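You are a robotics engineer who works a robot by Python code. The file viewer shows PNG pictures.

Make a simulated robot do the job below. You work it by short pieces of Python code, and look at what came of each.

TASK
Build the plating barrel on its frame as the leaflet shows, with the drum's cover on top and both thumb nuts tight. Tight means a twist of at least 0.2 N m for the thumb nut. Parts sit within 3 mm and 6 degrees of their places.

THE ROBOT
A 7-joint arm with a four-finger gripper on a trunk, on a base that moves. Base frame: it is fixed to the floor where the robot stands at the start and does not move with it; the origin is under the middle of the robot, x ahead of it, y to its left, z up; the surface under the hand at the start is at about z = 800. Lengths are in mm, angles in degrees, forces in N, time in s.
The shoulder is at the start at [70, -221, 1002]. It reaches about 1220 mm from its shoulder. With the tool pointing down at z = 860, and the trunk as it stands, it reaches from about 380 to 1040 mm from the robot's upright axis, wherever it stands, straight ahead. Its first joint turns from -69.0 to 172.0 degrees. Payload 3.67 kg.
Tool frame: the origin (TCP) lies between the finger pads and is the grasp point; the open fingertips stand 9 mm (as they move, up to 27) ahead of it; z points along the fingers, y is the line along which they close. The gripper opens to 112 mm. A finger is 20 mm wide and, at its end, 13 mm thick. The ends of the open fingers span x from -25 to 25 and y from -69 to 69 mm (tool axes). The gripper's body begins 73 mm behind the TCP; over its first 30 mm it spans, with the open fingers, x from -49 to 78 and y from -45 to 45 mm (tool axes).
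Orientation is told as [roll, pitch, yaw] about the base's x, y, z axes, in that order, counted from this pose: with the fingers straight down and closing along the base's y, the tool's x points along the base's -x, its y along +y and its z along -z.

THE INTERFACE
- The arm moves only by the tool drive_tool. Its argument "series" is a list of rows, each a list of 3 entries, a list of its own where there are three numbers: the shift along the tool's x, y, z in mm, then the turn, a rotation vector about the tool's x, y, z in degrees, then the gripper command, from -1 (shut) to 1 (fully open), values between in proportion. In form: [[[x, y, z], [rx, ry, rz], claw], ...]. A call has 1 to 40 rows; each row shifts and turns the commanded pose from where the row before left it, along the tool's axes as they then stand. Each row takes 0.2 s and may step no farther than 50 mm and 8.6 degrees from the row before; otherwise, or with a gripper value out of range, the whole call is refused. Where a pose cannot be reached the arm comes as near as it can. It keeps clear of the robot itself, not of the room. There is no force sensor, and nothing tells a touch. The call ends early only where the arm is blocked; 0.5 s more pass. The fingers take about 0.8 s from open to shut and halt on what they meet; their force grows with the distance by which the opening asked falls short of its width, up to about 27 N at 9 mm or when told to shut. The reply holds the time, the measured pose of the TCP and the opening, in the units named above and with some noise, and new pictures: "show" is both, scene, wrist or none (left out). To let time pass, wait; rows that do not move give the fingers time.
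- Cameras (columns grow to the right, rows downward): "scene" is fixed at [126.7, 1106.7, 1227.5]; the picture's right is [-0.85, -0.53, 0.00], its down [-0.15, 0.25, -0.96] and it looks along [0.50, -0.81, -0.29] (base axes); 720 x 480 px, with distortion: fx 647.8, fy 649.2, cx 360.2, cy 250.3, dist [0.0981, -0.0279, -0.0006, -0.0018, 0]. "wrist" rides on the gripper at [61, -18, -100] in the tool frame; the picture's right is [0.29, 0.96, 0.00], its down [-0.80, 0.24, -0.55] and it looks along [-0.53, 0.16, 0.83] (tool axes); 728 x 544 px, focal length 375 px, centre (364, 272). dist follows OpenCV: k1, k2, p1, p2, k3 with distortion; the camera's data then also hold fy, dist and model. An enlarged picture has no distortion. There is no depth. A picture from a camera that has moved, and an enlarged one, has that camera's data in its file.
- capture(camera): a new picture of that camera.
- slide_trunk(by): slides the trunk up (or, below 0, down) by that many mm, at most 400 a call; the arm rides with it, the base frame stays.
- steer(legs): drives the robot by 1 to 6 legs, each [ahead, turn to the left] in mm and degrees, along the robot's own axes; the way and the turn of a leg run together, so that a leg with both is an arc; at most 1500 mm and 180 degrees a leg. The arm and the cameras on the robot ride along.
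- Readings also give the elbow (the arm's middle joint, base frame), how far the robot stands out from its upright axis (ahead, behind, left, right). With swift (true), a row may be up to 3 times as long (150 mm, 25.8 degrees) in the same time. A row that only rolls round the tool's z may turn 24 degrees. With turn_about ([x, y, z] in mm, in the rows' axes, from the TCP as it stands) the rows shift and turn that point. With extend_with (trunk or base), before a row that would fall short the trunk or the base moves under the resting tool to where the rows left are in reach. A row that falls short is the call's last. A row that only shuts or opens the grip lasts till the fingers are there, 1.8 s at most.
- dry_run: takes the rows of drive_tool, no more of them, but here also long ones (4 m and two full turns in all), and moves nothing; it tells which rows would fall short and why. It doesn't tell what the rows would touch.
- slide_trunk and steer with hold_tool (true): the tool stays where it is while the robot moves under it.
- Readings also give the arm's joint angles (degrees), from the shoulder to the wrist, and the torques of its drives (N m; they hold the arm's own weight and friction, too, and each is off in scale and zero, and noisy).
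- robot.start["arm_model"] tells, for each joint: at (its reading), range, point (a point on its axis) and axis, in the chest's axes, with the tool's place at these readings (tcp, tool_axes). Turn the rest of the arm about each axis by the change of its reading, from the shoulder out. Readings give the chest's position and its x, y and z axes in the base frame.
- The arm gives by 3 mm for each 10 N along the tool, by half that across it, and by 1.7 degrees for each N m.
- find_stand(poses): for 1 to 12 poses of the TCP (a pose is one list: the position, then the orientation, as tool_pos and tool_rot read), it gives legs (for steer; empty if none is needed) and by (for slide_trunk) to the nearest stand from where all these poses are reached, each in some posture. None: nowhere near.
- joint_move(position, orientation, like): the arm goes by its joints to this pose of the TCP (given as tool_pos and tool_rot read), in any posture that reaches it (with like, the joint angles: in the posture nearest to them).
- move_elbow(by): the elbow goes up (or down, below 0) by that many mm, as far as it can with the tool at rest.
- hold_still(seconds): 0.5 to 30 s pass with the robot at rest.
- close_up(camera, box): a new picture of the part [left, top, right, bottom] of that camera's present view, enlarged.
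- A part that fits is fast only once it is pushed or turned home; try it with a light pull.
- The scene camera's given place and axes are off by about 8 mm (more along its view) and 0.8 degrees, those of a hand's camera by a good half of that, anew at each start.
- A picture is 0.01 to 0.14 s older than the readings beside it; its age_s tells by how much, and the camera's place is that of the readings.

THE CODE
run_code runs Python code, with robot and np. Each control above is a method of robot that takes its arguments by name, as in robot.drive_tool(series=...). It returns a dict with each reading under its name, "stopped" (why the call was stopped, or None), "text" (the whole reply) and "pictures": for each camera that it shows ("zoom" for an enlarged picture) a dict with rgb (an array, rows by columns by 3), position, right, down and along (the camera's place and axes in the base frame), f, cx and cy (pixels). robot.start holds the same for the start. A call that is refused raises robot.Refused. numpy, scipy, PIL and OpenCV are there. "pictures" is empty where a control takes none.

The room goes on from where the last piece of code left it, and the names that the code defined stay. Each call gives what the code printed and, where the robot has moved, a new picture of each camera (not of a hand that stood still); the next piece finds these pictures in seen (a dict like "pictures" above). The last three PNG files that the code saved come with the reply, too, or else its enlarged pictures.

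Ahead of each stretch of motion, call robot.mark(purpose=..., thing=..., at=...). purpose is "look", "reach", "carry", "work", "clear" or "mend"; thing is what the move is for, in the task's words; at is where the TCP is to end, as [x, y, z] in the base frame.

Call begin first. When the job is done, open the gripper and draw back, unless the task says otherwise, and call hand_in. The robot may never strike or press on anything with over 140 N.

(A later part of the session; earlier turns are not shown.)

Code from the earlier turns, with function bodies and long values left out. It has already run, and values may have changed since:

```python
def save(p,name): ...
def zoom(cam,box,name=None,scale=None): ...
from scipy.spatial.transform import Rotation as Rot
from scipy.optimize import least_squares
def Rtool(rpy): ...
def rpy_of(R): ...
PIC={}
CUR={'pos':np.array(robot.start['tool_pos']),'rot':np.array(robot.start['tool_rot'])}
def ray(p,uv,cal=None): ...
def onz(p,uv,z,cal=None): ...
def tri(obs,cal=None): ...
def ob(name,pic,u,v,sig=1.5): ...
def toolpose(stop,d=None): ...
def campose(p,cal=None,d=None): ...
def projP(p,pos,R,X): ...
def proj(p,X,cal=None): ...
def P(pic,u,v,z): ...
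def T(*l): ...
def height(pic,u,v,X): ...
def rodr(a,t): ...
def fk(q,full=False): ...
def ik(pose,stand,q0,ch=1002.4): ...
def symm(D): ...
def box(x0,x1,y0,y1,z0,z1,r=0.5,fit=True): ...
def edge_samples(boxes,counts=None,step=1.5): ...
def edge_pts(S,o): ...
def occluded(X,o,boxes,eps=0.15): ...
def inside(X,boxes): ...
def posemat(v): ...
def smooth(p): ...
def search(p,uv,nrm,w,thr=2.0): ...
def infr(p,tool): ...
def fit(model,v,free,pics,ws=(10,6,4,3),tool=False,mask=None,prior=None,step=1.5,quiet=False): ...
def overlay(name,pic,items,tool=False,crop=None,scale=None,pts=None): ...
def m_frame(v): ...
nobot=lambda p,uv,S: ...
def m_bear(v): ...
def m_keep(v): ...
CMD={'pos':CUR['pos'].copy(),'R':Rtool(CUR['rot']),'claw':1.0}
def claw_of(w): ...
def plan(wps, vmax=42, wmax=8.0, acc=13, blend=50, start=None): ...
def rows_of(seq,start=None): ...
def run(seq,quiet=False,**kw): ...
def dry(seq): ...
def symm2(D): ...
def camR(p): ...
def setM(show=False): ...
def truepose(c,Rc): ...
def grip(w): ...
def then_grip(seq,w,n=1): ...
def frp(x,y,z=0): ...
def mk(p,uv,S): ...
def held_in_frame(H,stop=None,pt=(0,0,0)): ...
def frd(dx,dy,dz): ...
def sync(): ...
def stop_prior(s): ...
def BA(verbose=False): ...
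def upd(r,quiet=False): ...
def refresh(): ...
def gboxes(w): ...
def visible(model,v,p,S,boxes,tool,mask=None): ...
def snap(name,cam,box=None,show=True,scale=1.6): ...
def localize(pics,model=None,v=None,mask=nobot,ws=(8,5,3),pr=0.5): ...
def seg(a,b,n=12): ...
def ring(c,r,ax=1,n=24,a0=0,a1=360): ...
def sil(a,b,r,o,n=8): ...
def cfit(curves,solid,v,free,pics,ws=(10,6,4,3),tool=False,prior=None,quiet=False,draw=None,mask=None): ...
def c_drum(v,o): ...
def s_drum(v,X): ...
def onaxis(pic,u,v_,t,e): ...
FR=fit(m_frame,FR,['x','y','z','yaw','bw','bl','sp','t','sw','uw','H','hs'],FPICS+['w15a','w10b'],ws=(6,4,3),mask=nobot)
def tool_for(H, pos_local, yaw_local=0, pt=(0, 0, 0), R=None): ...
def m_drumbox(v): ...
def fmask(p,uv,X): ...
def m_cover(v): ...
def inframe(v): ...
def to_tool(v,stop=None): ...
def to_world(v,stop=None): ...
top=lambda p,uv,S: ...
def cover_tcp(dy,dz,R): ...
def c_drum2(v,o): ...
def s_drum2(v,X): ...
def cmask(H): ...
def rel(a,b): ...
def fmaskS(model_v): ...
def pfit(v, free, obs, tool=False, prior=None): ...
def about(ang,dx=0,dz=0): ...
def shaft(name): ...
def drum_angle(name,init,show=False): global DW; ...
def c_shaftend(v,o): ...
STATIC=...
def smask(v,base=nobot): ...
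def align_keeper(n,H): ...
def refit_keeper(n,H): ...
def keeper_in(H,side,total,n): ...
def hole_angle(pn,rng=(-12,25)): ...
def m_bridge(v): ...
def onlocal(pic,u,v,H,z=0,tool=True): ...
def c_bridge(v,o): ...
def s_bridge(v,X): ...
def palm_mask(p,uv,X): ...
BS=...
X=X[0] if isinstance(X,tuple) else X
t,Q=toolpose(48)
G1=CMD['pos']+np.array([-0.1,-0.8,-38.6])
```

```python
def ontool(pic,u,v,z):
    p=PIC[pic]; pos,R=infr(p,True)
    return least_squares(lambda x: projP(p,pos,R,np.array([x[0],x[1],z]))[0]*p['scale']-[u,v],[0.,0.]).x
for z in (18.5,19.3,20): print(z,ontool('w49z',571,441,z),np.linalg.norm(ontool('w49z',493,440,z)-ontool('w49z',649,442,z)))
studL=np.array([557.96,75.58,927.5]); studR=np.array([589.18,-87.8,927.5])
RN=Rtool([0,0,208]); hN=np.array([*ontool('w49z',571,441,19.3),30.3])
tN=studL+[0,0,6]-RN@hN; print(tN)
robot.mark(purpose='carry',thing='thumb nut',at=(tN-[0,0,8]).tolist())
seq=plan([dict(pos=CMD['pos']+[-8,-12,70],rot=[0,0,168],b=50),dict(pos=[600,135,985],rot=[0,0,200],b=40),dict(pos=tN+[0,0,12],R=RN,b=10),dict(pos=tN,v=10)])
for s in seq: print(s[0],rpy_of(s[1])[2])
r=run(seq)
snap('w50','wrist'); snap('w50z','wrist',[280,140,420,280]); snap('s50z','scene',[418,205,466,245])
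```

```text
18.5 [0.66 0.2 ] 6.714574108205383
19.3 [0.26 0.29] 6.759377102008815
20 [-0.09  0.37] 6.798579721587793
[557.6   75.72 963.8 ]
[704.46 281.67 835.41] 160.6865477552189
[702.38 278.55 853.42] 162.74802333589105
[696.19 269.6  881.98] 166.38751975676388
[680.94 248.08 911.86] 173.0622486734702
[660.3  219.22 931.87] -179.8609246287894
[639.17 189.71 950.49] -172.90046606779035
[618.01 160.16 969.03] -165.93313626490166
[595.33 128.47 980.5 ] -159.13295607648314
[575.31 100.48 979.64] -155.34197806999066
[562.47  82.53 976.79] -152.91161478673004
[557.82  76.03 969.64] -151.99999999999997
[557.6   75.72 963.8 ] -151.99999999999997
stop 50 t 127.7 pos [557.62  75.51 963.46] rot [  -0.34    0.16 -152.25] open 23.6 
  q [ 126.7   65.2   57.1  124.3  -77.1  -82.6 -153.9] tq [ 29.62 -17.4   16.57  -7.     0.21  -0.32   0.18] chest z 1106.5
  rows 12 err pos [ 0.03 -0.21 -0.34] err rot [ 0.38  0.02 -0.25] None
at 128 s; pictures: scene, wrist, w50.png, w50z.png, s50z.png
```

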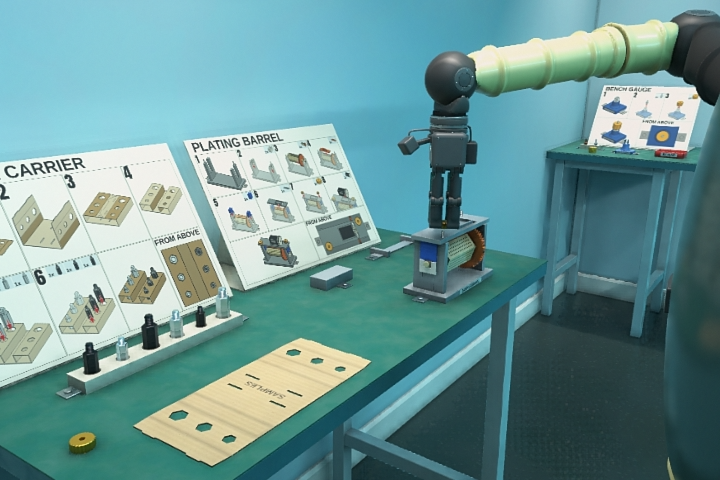

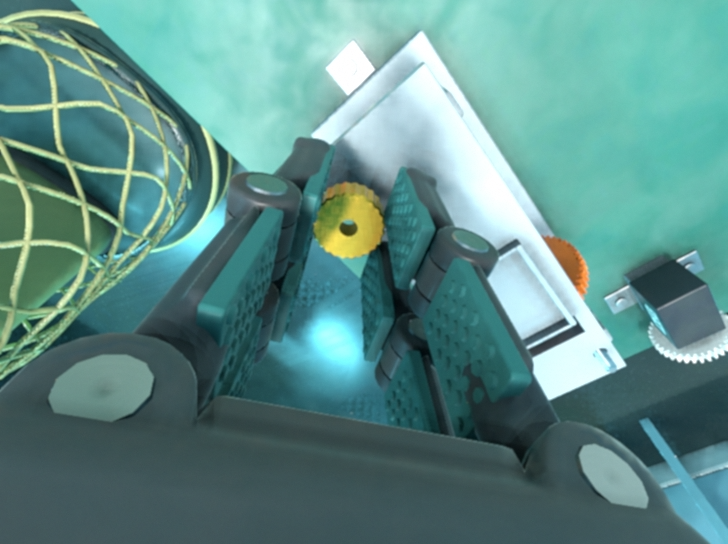

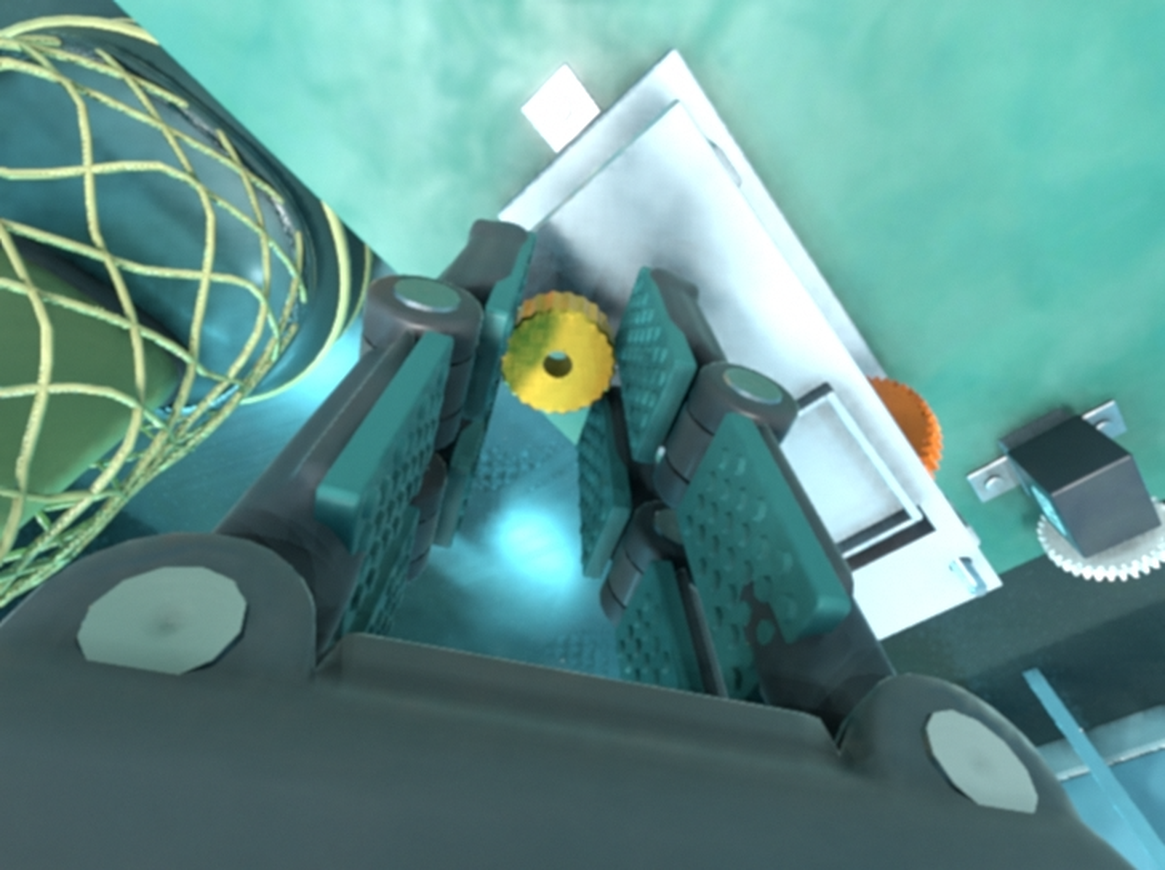

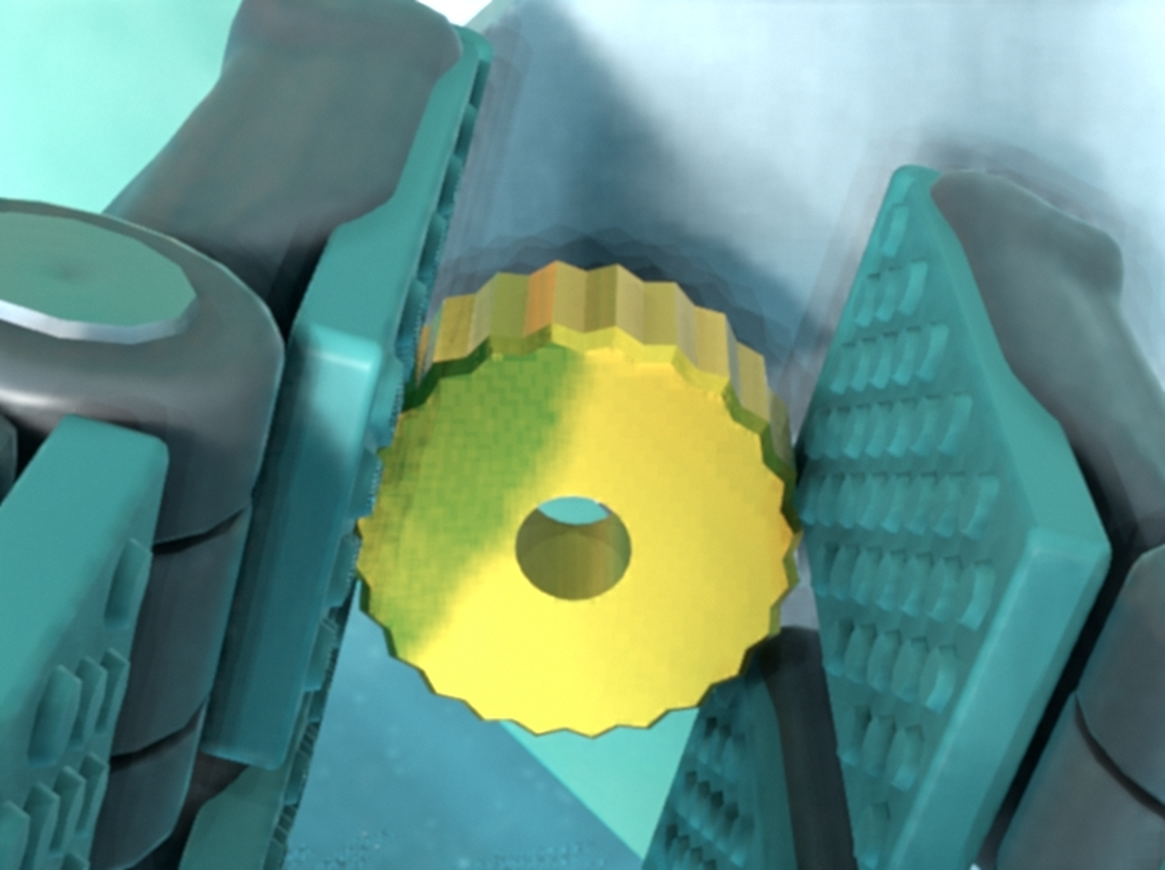

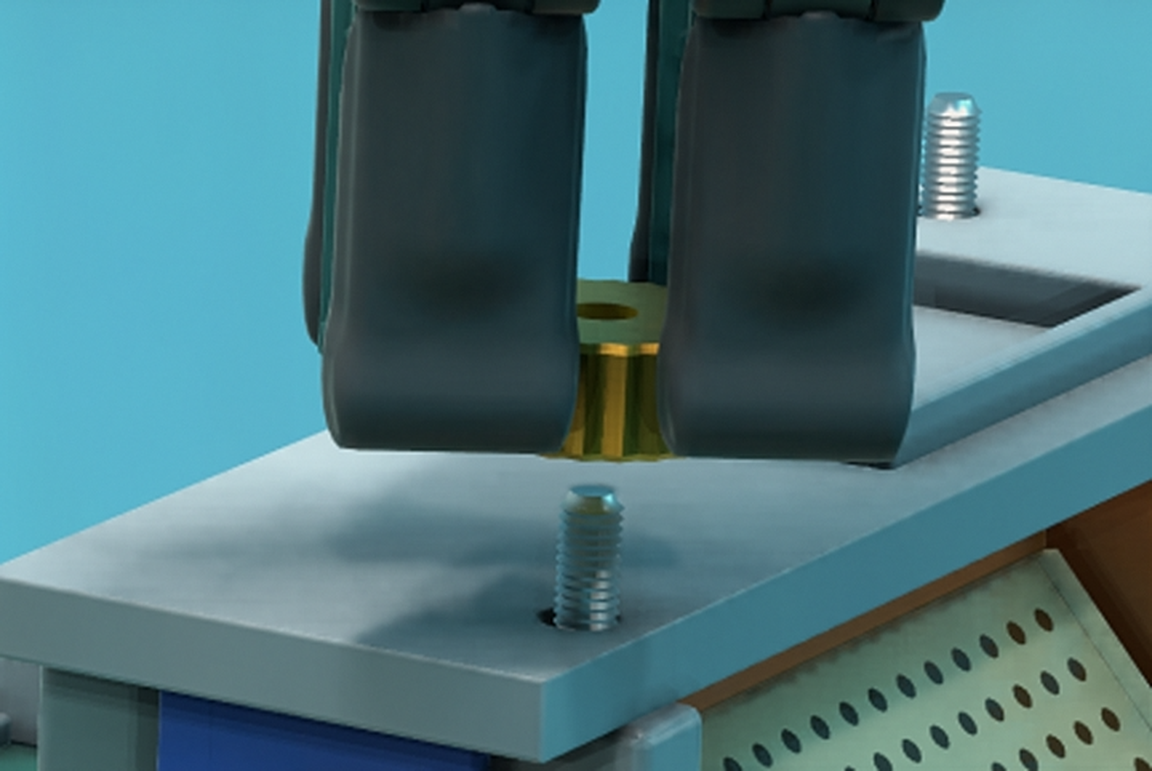

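```python
STATIC.append((m_bridge,BS))
snap('w50m','wrist',[590,240,728,380]); snap('w50c','wrist',[300,20,520,185],show=False); snap('w50d','wrist',[480,230,640,410],show=False)
def top_only(p,uv,X): return X[:,2]>-0.1
u=cfit(c_bridge,s_bridge,BS,['x','y','z'],['w50','w50c','w50d'],ws=(8,5,3),prior={'x':1,'y':1,'z':0.5},draw={'o1.png':'w50c','o2.png':'w50d'})
print('bridge seen off by',[round(u[k]-BS[k],2) for k in 'xyz'])
u=fit(m_frame,FR,['x','y','z'],['w50','w50c'],ws=(8,5,3),mask=smask(FR),prior={'x':1,'y':1,'z':0.3}); print('frame seen off by',[round(u[k]-FR[k],2) for k in 'xyz'])
print(ontool('w50z',574,548,19.3))
t,Q=toolpose(50); print('nut axis',t+Q@np.array([*ontool('w50z',574,548,19.3),19.3]), studL)
print(height('s50z',606,311,studL), height('s50z',594,491,studL))
```

```text
{'x': 573.9, 'y': -5.75, 'z': 915.32} n [128, 41, 56] med 0.43
bridge seen off by [0.19, 0.17, -0.14]
{'x': 573.56, 'y': -6.8, 'z': 796.36} n [105, 83] med 0.28
frame seen off by [0.24, -0.68, -2.8]
[0.28 0.29]
nut axis [558.    75.5  944.16] [557.96  75.58 927.5 ]
[557.46  75.37 945.01] [557.74  75.48 927.94]
at 128 s; pictures: w50m.png, o1.png, o2.png
```

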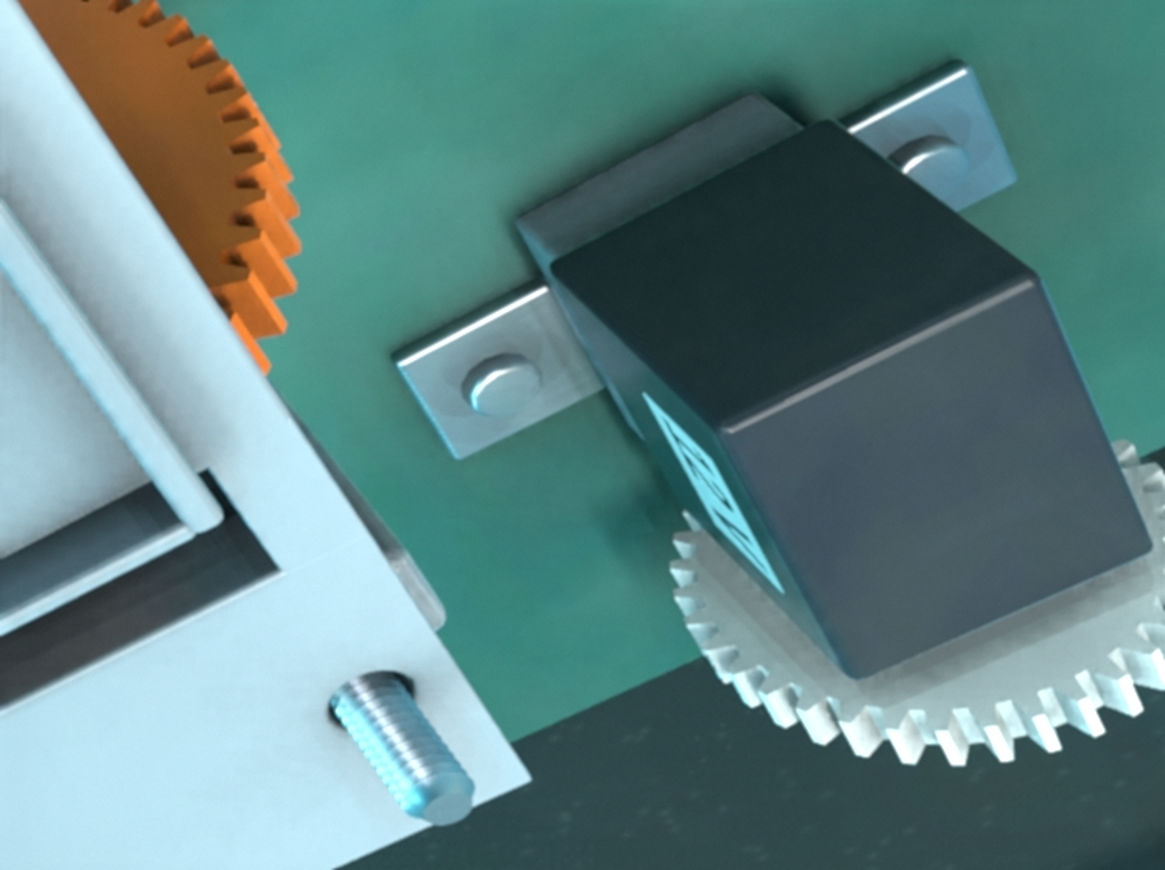

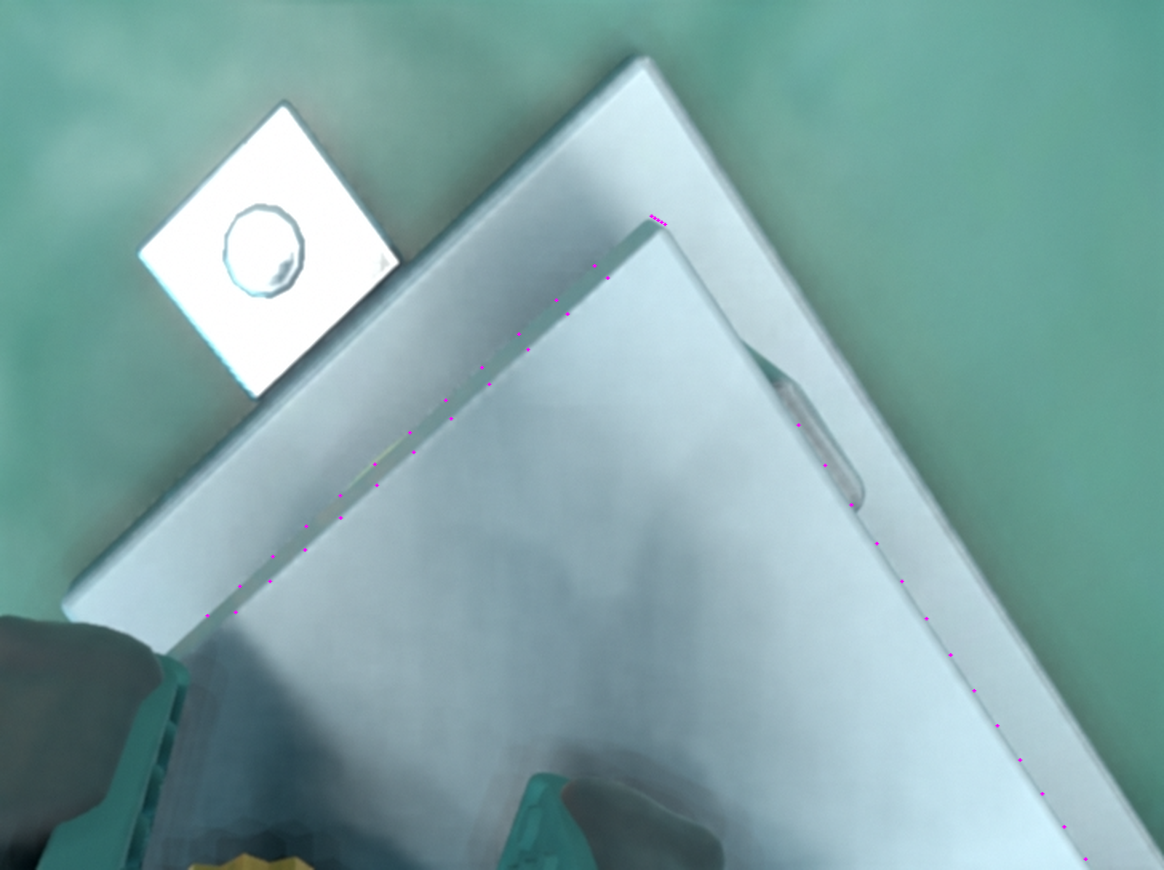

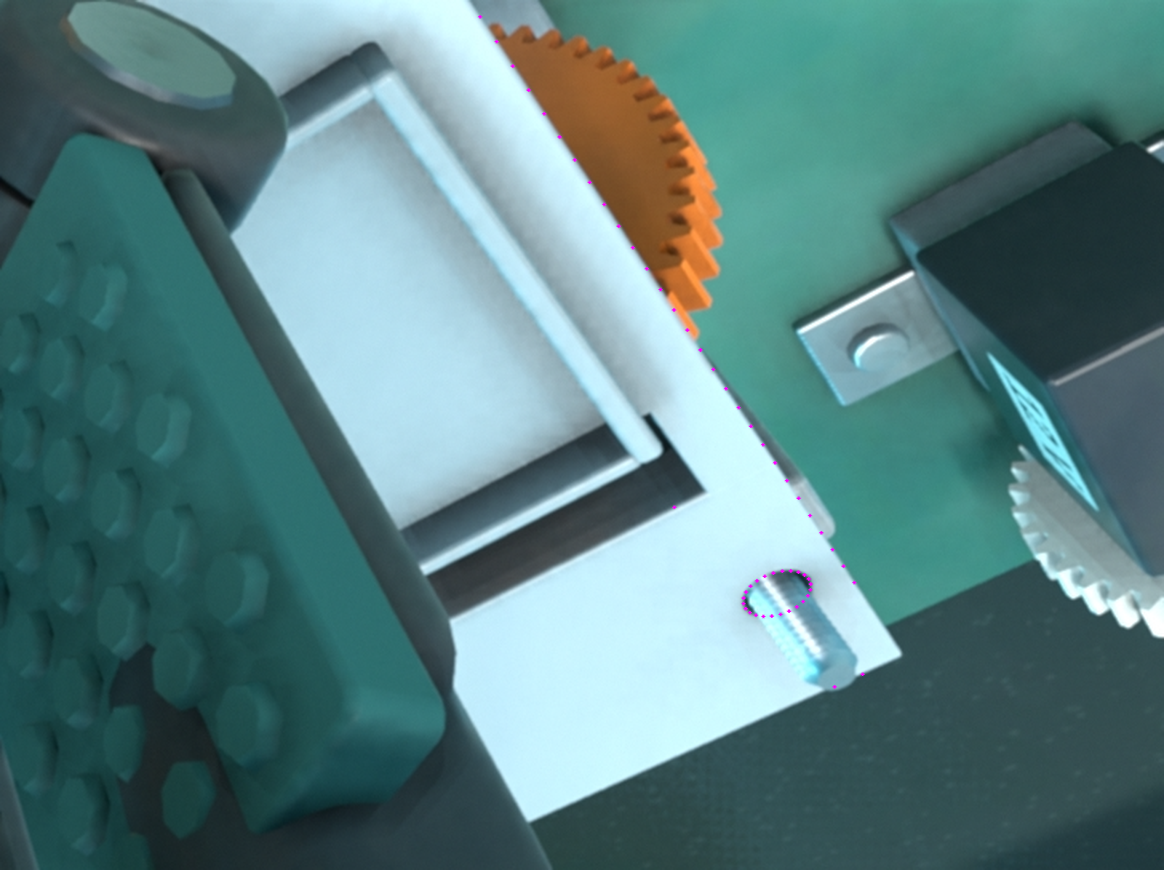

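```python
tN2=CMD['pos']+np.array([0.25,0.1,-10.0])
robot.mark(purpose='carry',thing='thumb nut',at=tN2.tolist())
r=run(plan([dict(pos=tN2,v=4)],acc=3))
snap('s51z','scene',[418,205,466,245]); snap('w51z','wrist',[280,140,420,280])
```

```text
stop 51 t 129.0 pos [557.71  75.75 953.01] rot [  -0.05    0.21 -151.91] open 23.6 
  q [ 125.3   65.5   57.4  124.6  -78.4  -82.2 -153.8] tq [ 29.87 -17.04  16.91  -6.02   0.37  -0.15   0.16] chest z 1107.9
  rows 4 err pos [-0.14 -0.06 -0.79] err rot [ 0.14 -0.16  0.09] None
at 129 s; pictures: scene, wrist, s51z.png, w51z.png
```

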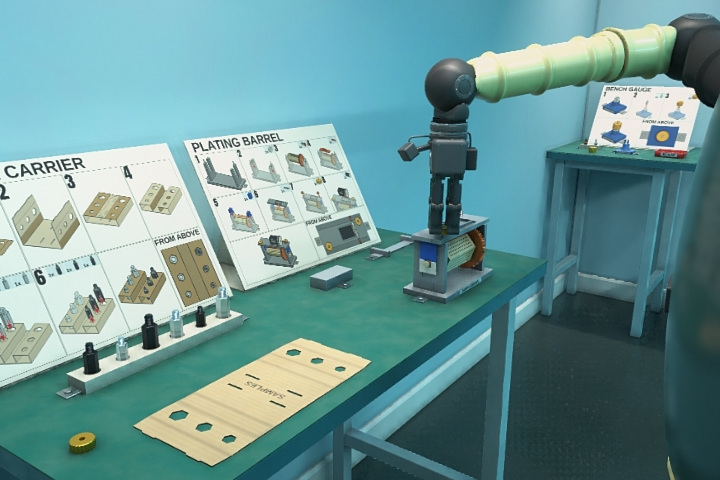

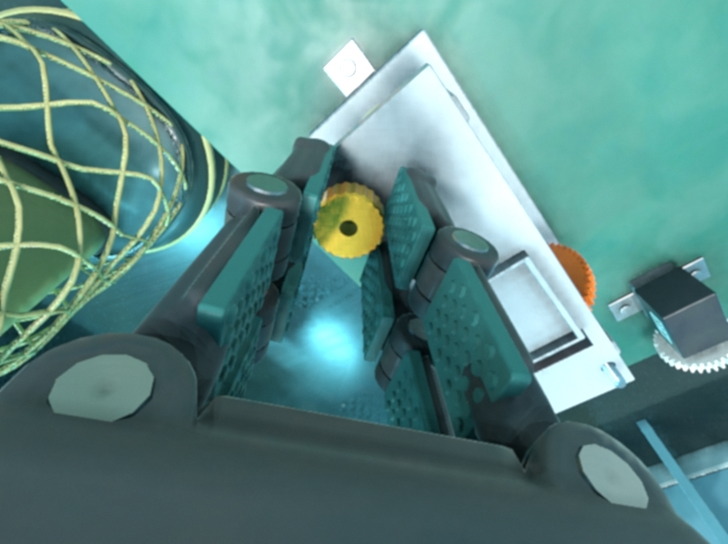

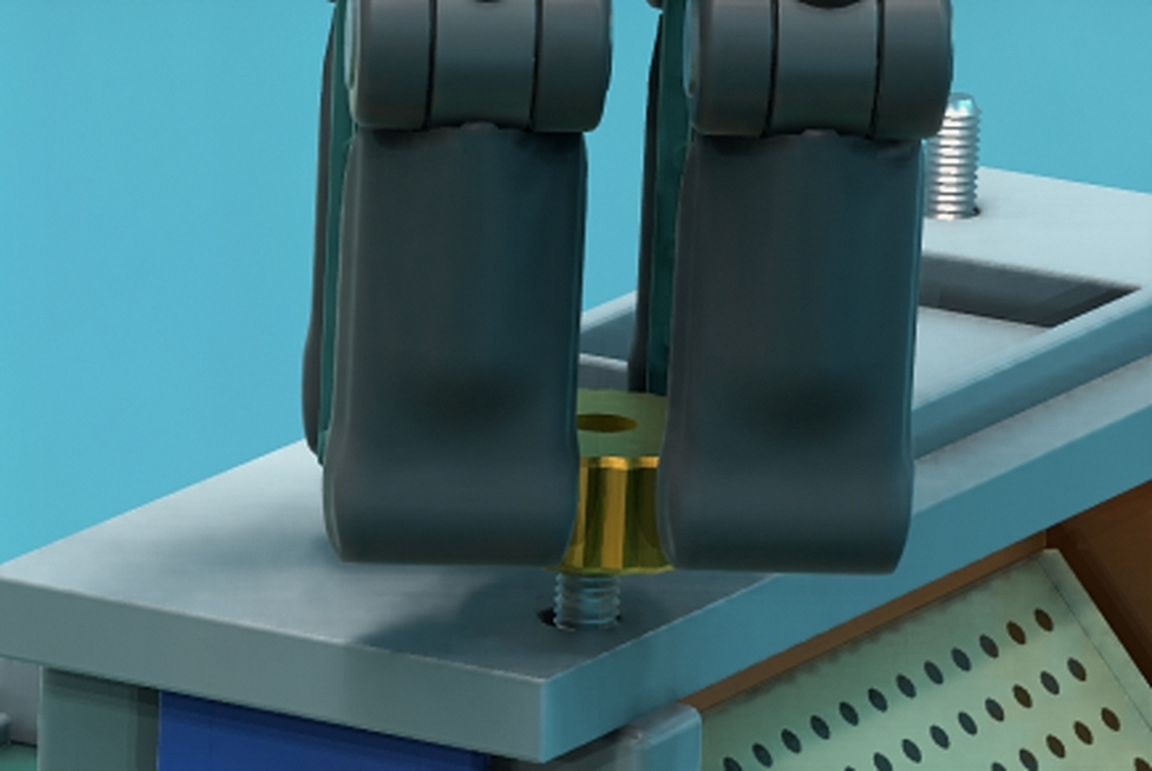

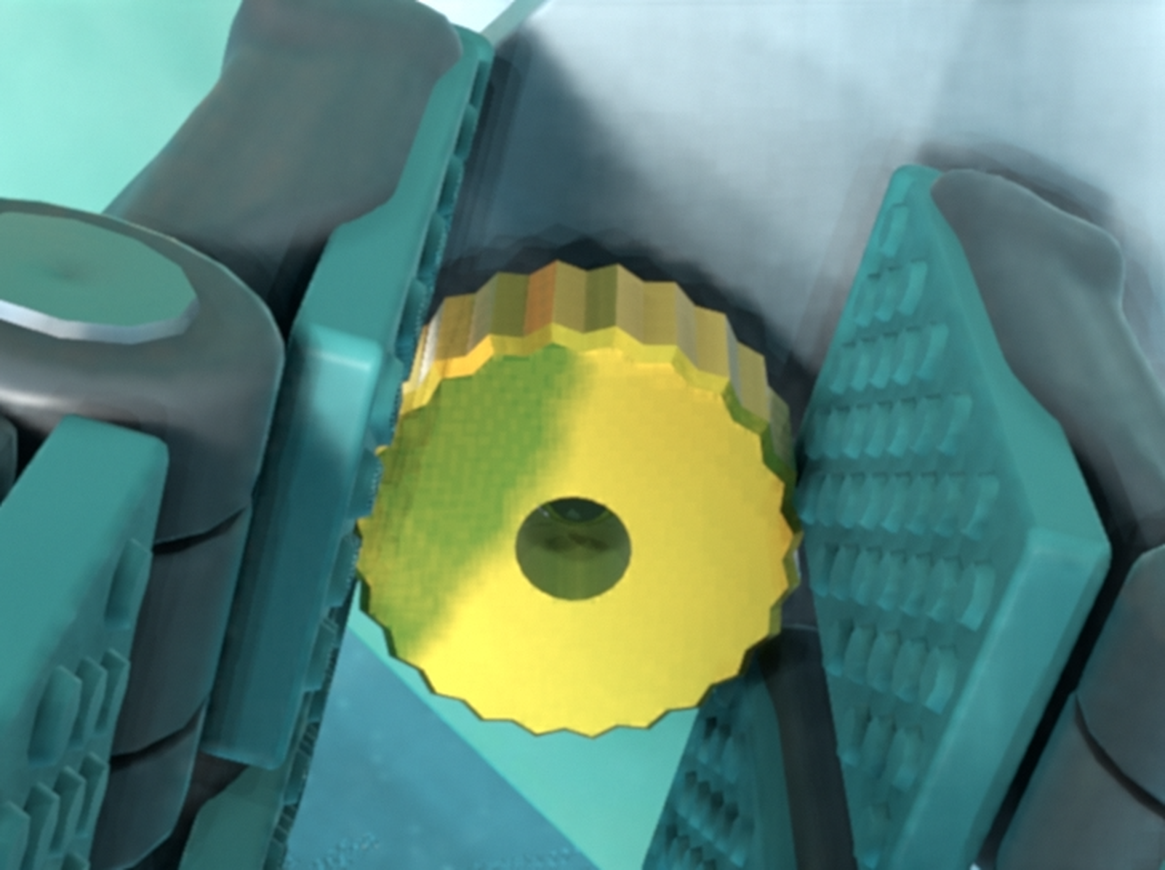

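```python
print(height('s51z',606,423,studL))
tN3=CMD['pos']+np.array([0.5,0.2,-5.5])
robot.mark(purpose='carry',thing='thumb nut',at=tN3.tolist())
r=run(plan([dict(pos=tN3,v=3)],acc=3))
snap('s52z','scene',[418,205,466,245]); snap('w52z','wrist',[280,140,420,280])
```

```text
[557.01  75.18 934.43]
stop 52 t 129.9 pos [558.21  75.56 949.56] rot [   0.06    0.23 -151.96] open 23.6 
  q [ 125.1   65.4   57.2  124.6  -78.8  -81.8 -153.7] tq [ 27.51 -16.06  15.17  -5.33   0.49  -0.06   0.21] chest z 1108.0
  rows 3 err pos [-0.14 -0.46  1.26] err rot [ 0.06 -0.23  0.04] None
at 130 s; pictures: scene, wrist, s52z.png, w52z.png
```

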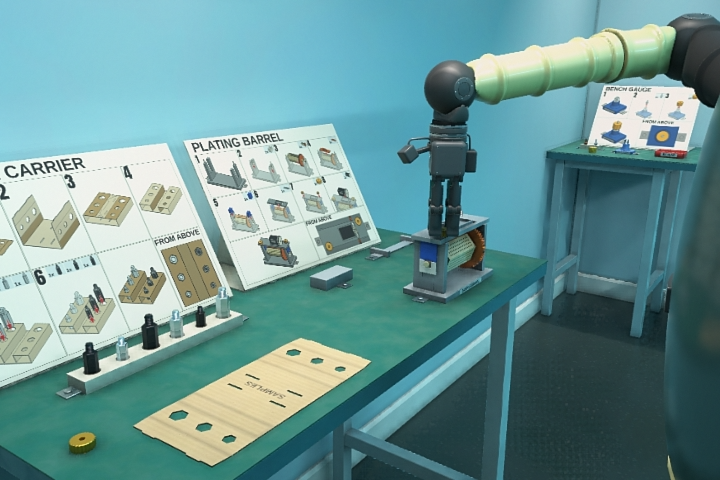

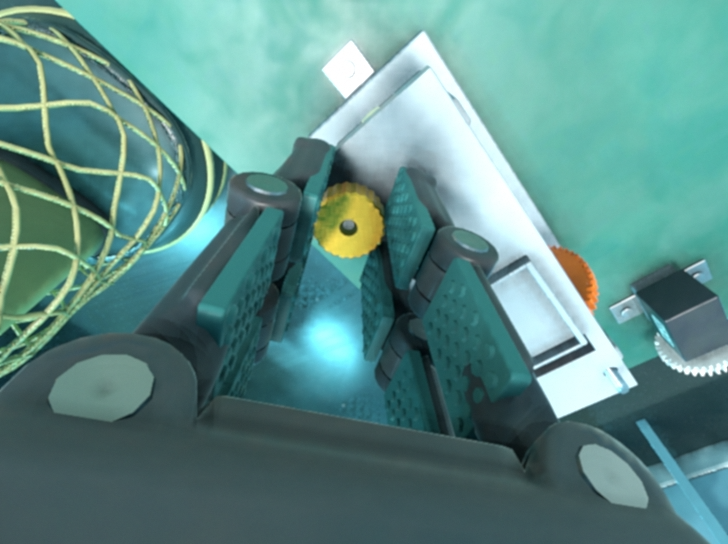

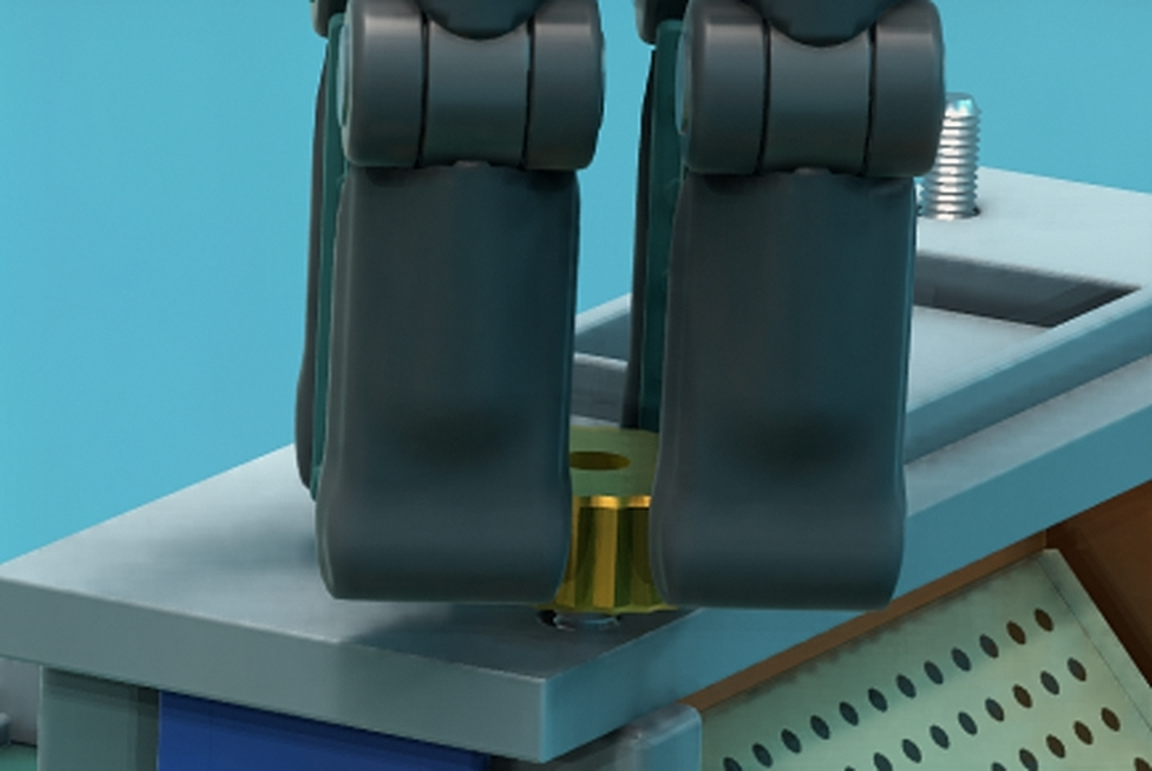

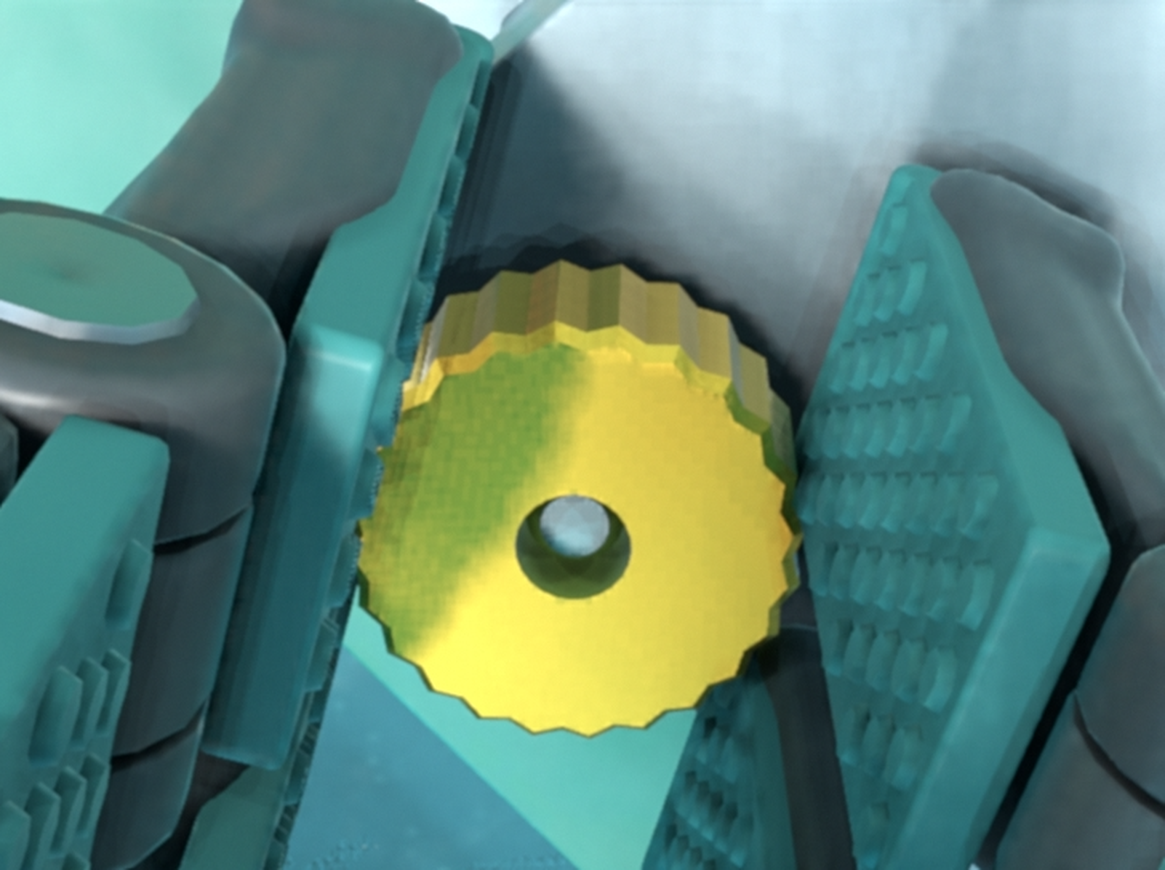

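```python
print(height('s52z',599,460,studL))
def twist_seq(deg,dz=0.,off=(0,0),start=None,w=None,wmax=23.5,ramp=True):
    st=start or CMD; a=abs(deg)
    prof=[]
    n=int(np.ceil(a/wmax+(1 if ramp and a>30 else 0)))
    wt=np.ones(n)
    if ramp and n>2: wt[0]=wt[-1]=0.5
    fr=np.cumsum(wt)/wt.sum(); o=np.array([off[0],off[1],0.]); ax=st['pos']+st['R']@o; out=[]
    for f in fr:
        R=st['R']@Rot.from_euler('z',deg*f,degrees=True).as_matrix()
        out.append((ax-R@o+np.array([0,0,dz*f]),R,st['claw'] if w is None else claw_of(w)))
    return out
robot.mark(purpose='work',thing='thumb nut',at=(CMD['pos']-[0,0,1]).tolist())
seq=twist_seq(210,-0.6,off=(0.28,0.29))
try: r=run(seq)
except robot.Refused as e: print('refused',e)
snap('s53z','scene',[418,205,466,245]); snap('w53z','wrist',[280,140,420,280])
```

```text
[557.44  75.36 930.9 ]
stop 53 t 132.4 pos [558.11  74.51 949.42] rot [-0.03  0.29 -1.75] open 23.6 
  q [133.6  62.1  46.6 124.3 -75.9 -77.1  54.9] tq [ 26.68 -20.53  14.86  -7.02  -0.13   0.31   0.14] chest z 1105.5
  rows 10 err pos [-0.89 -1.08  1.72] err rot [-0.03  0.29  0.25] None
at 132 s; pictures: scene, wrist, s53z.png, w53z.png
```

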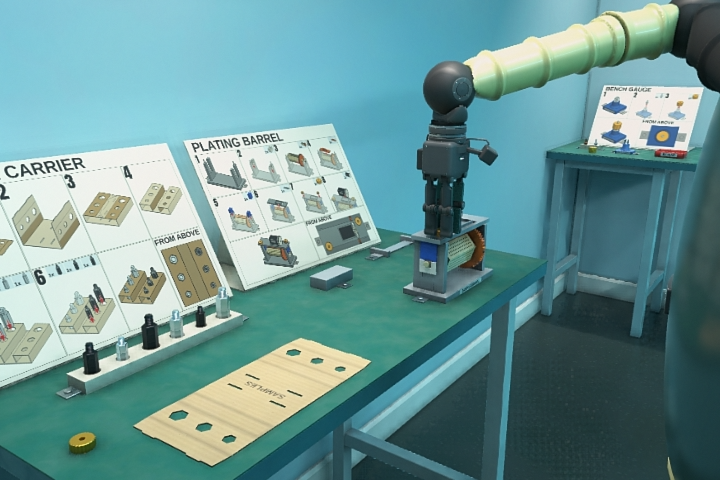

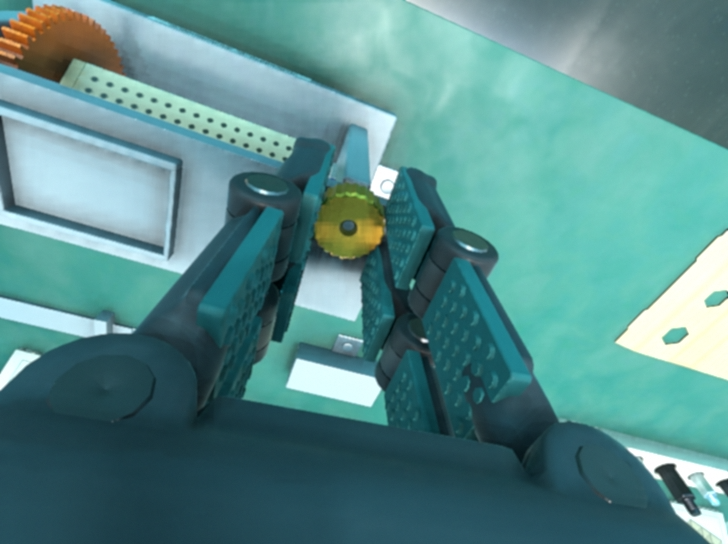

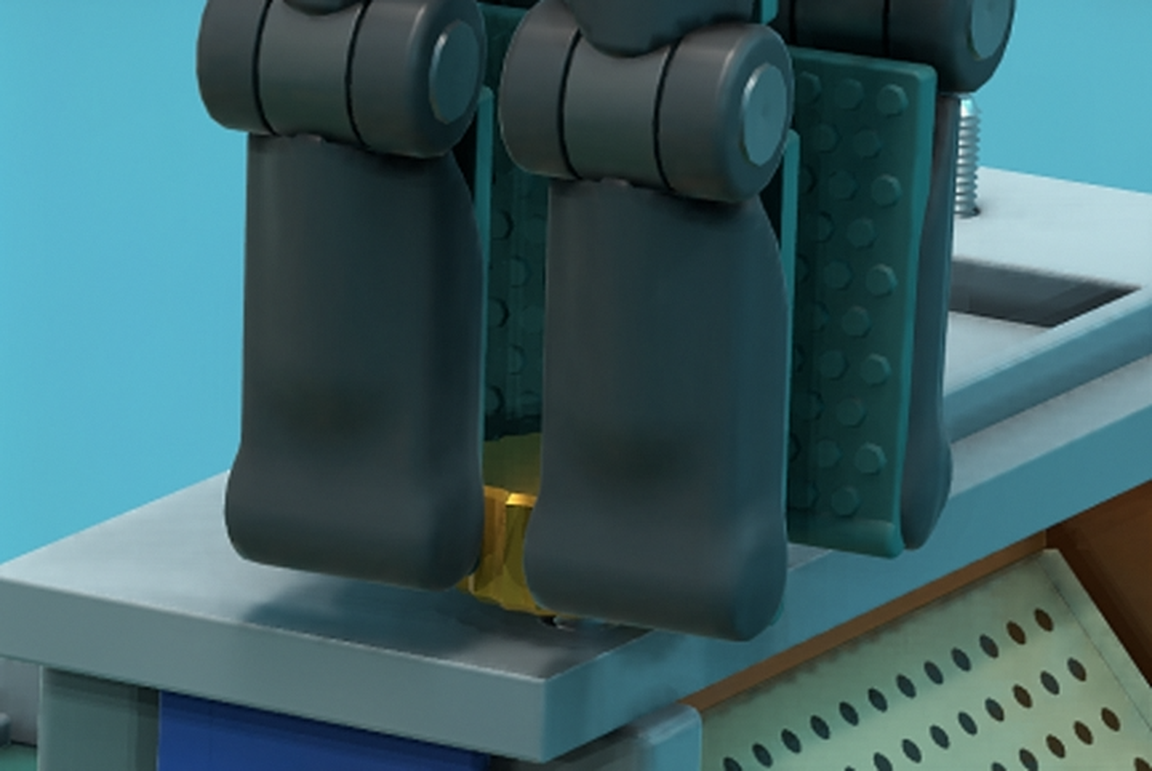

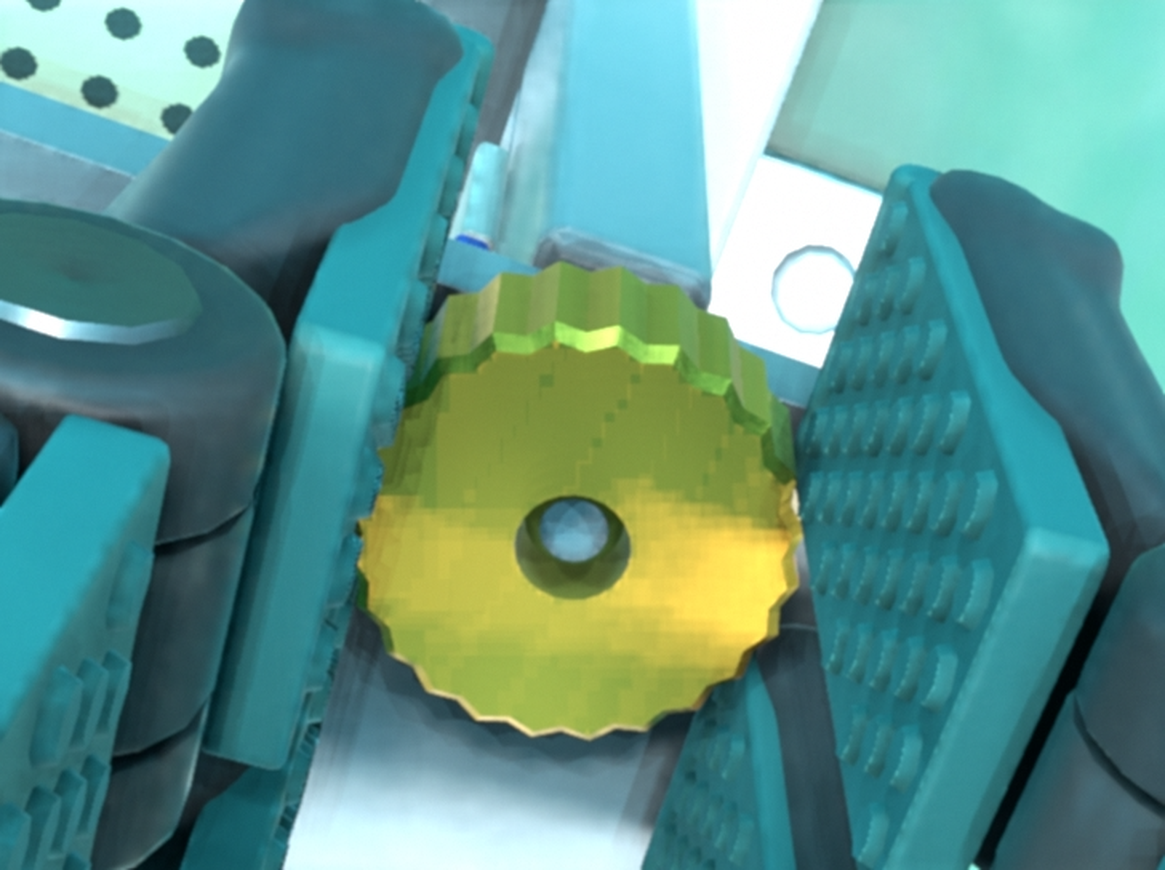

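```python
def allow(): return CUR['r']["joints allow a turn about the tool's z of"]
print(allow())
AX=np.array([558.25,75.3])
def drift(seq,dxy,n=None):
    n=n or len(seq); return [(p+np.array([dxy[0],dxy[1],0])*min(1,(i+1)/n),R,c) for i,(p,R,c) in enumerate(seq)]
robot.mark(purpose='work',thing='thumb nut',at=[AX[0],AX[1],CMD['pos'][2]-0.3])
seq=twist_seq(108,0.4); seq=drift(seq,AX-seq[-1][0][:2])
seq=then_grip(seq,36)
st=dict(pos=seq[-1][0],R=seq[-1][1],claw=seq[-1][2])
seq+=twist_seq(-325,0,start=st)
seq=then_grip(seq,0)
r=run(seq); print(allow())
snap('w54z','wrist',[280,140,420,280]); snap('s54z','scene',[418,205,466,245])
```

```text
[120.0, -230.0]
stop 54 t 137.9 pos [558.24  76.05 947.07] rot [  -0.28   -0.08 -145.12] open 23.5 
  q [ 125.    65.3   57.1  124.4  -78.5  -81.8 -160.7] tq [ 29.   -16.53  16.85  -5.67   0.73   0.     0.13] chest z 1105.8
  rows 23 err pos [-0.01  0.75 -1.03] err rot [ 0.18  0.23 -0.12] None
[360.0, -10.0]
at 138 s; pictures: scene, wrist, w54z.png, s54z.png
```

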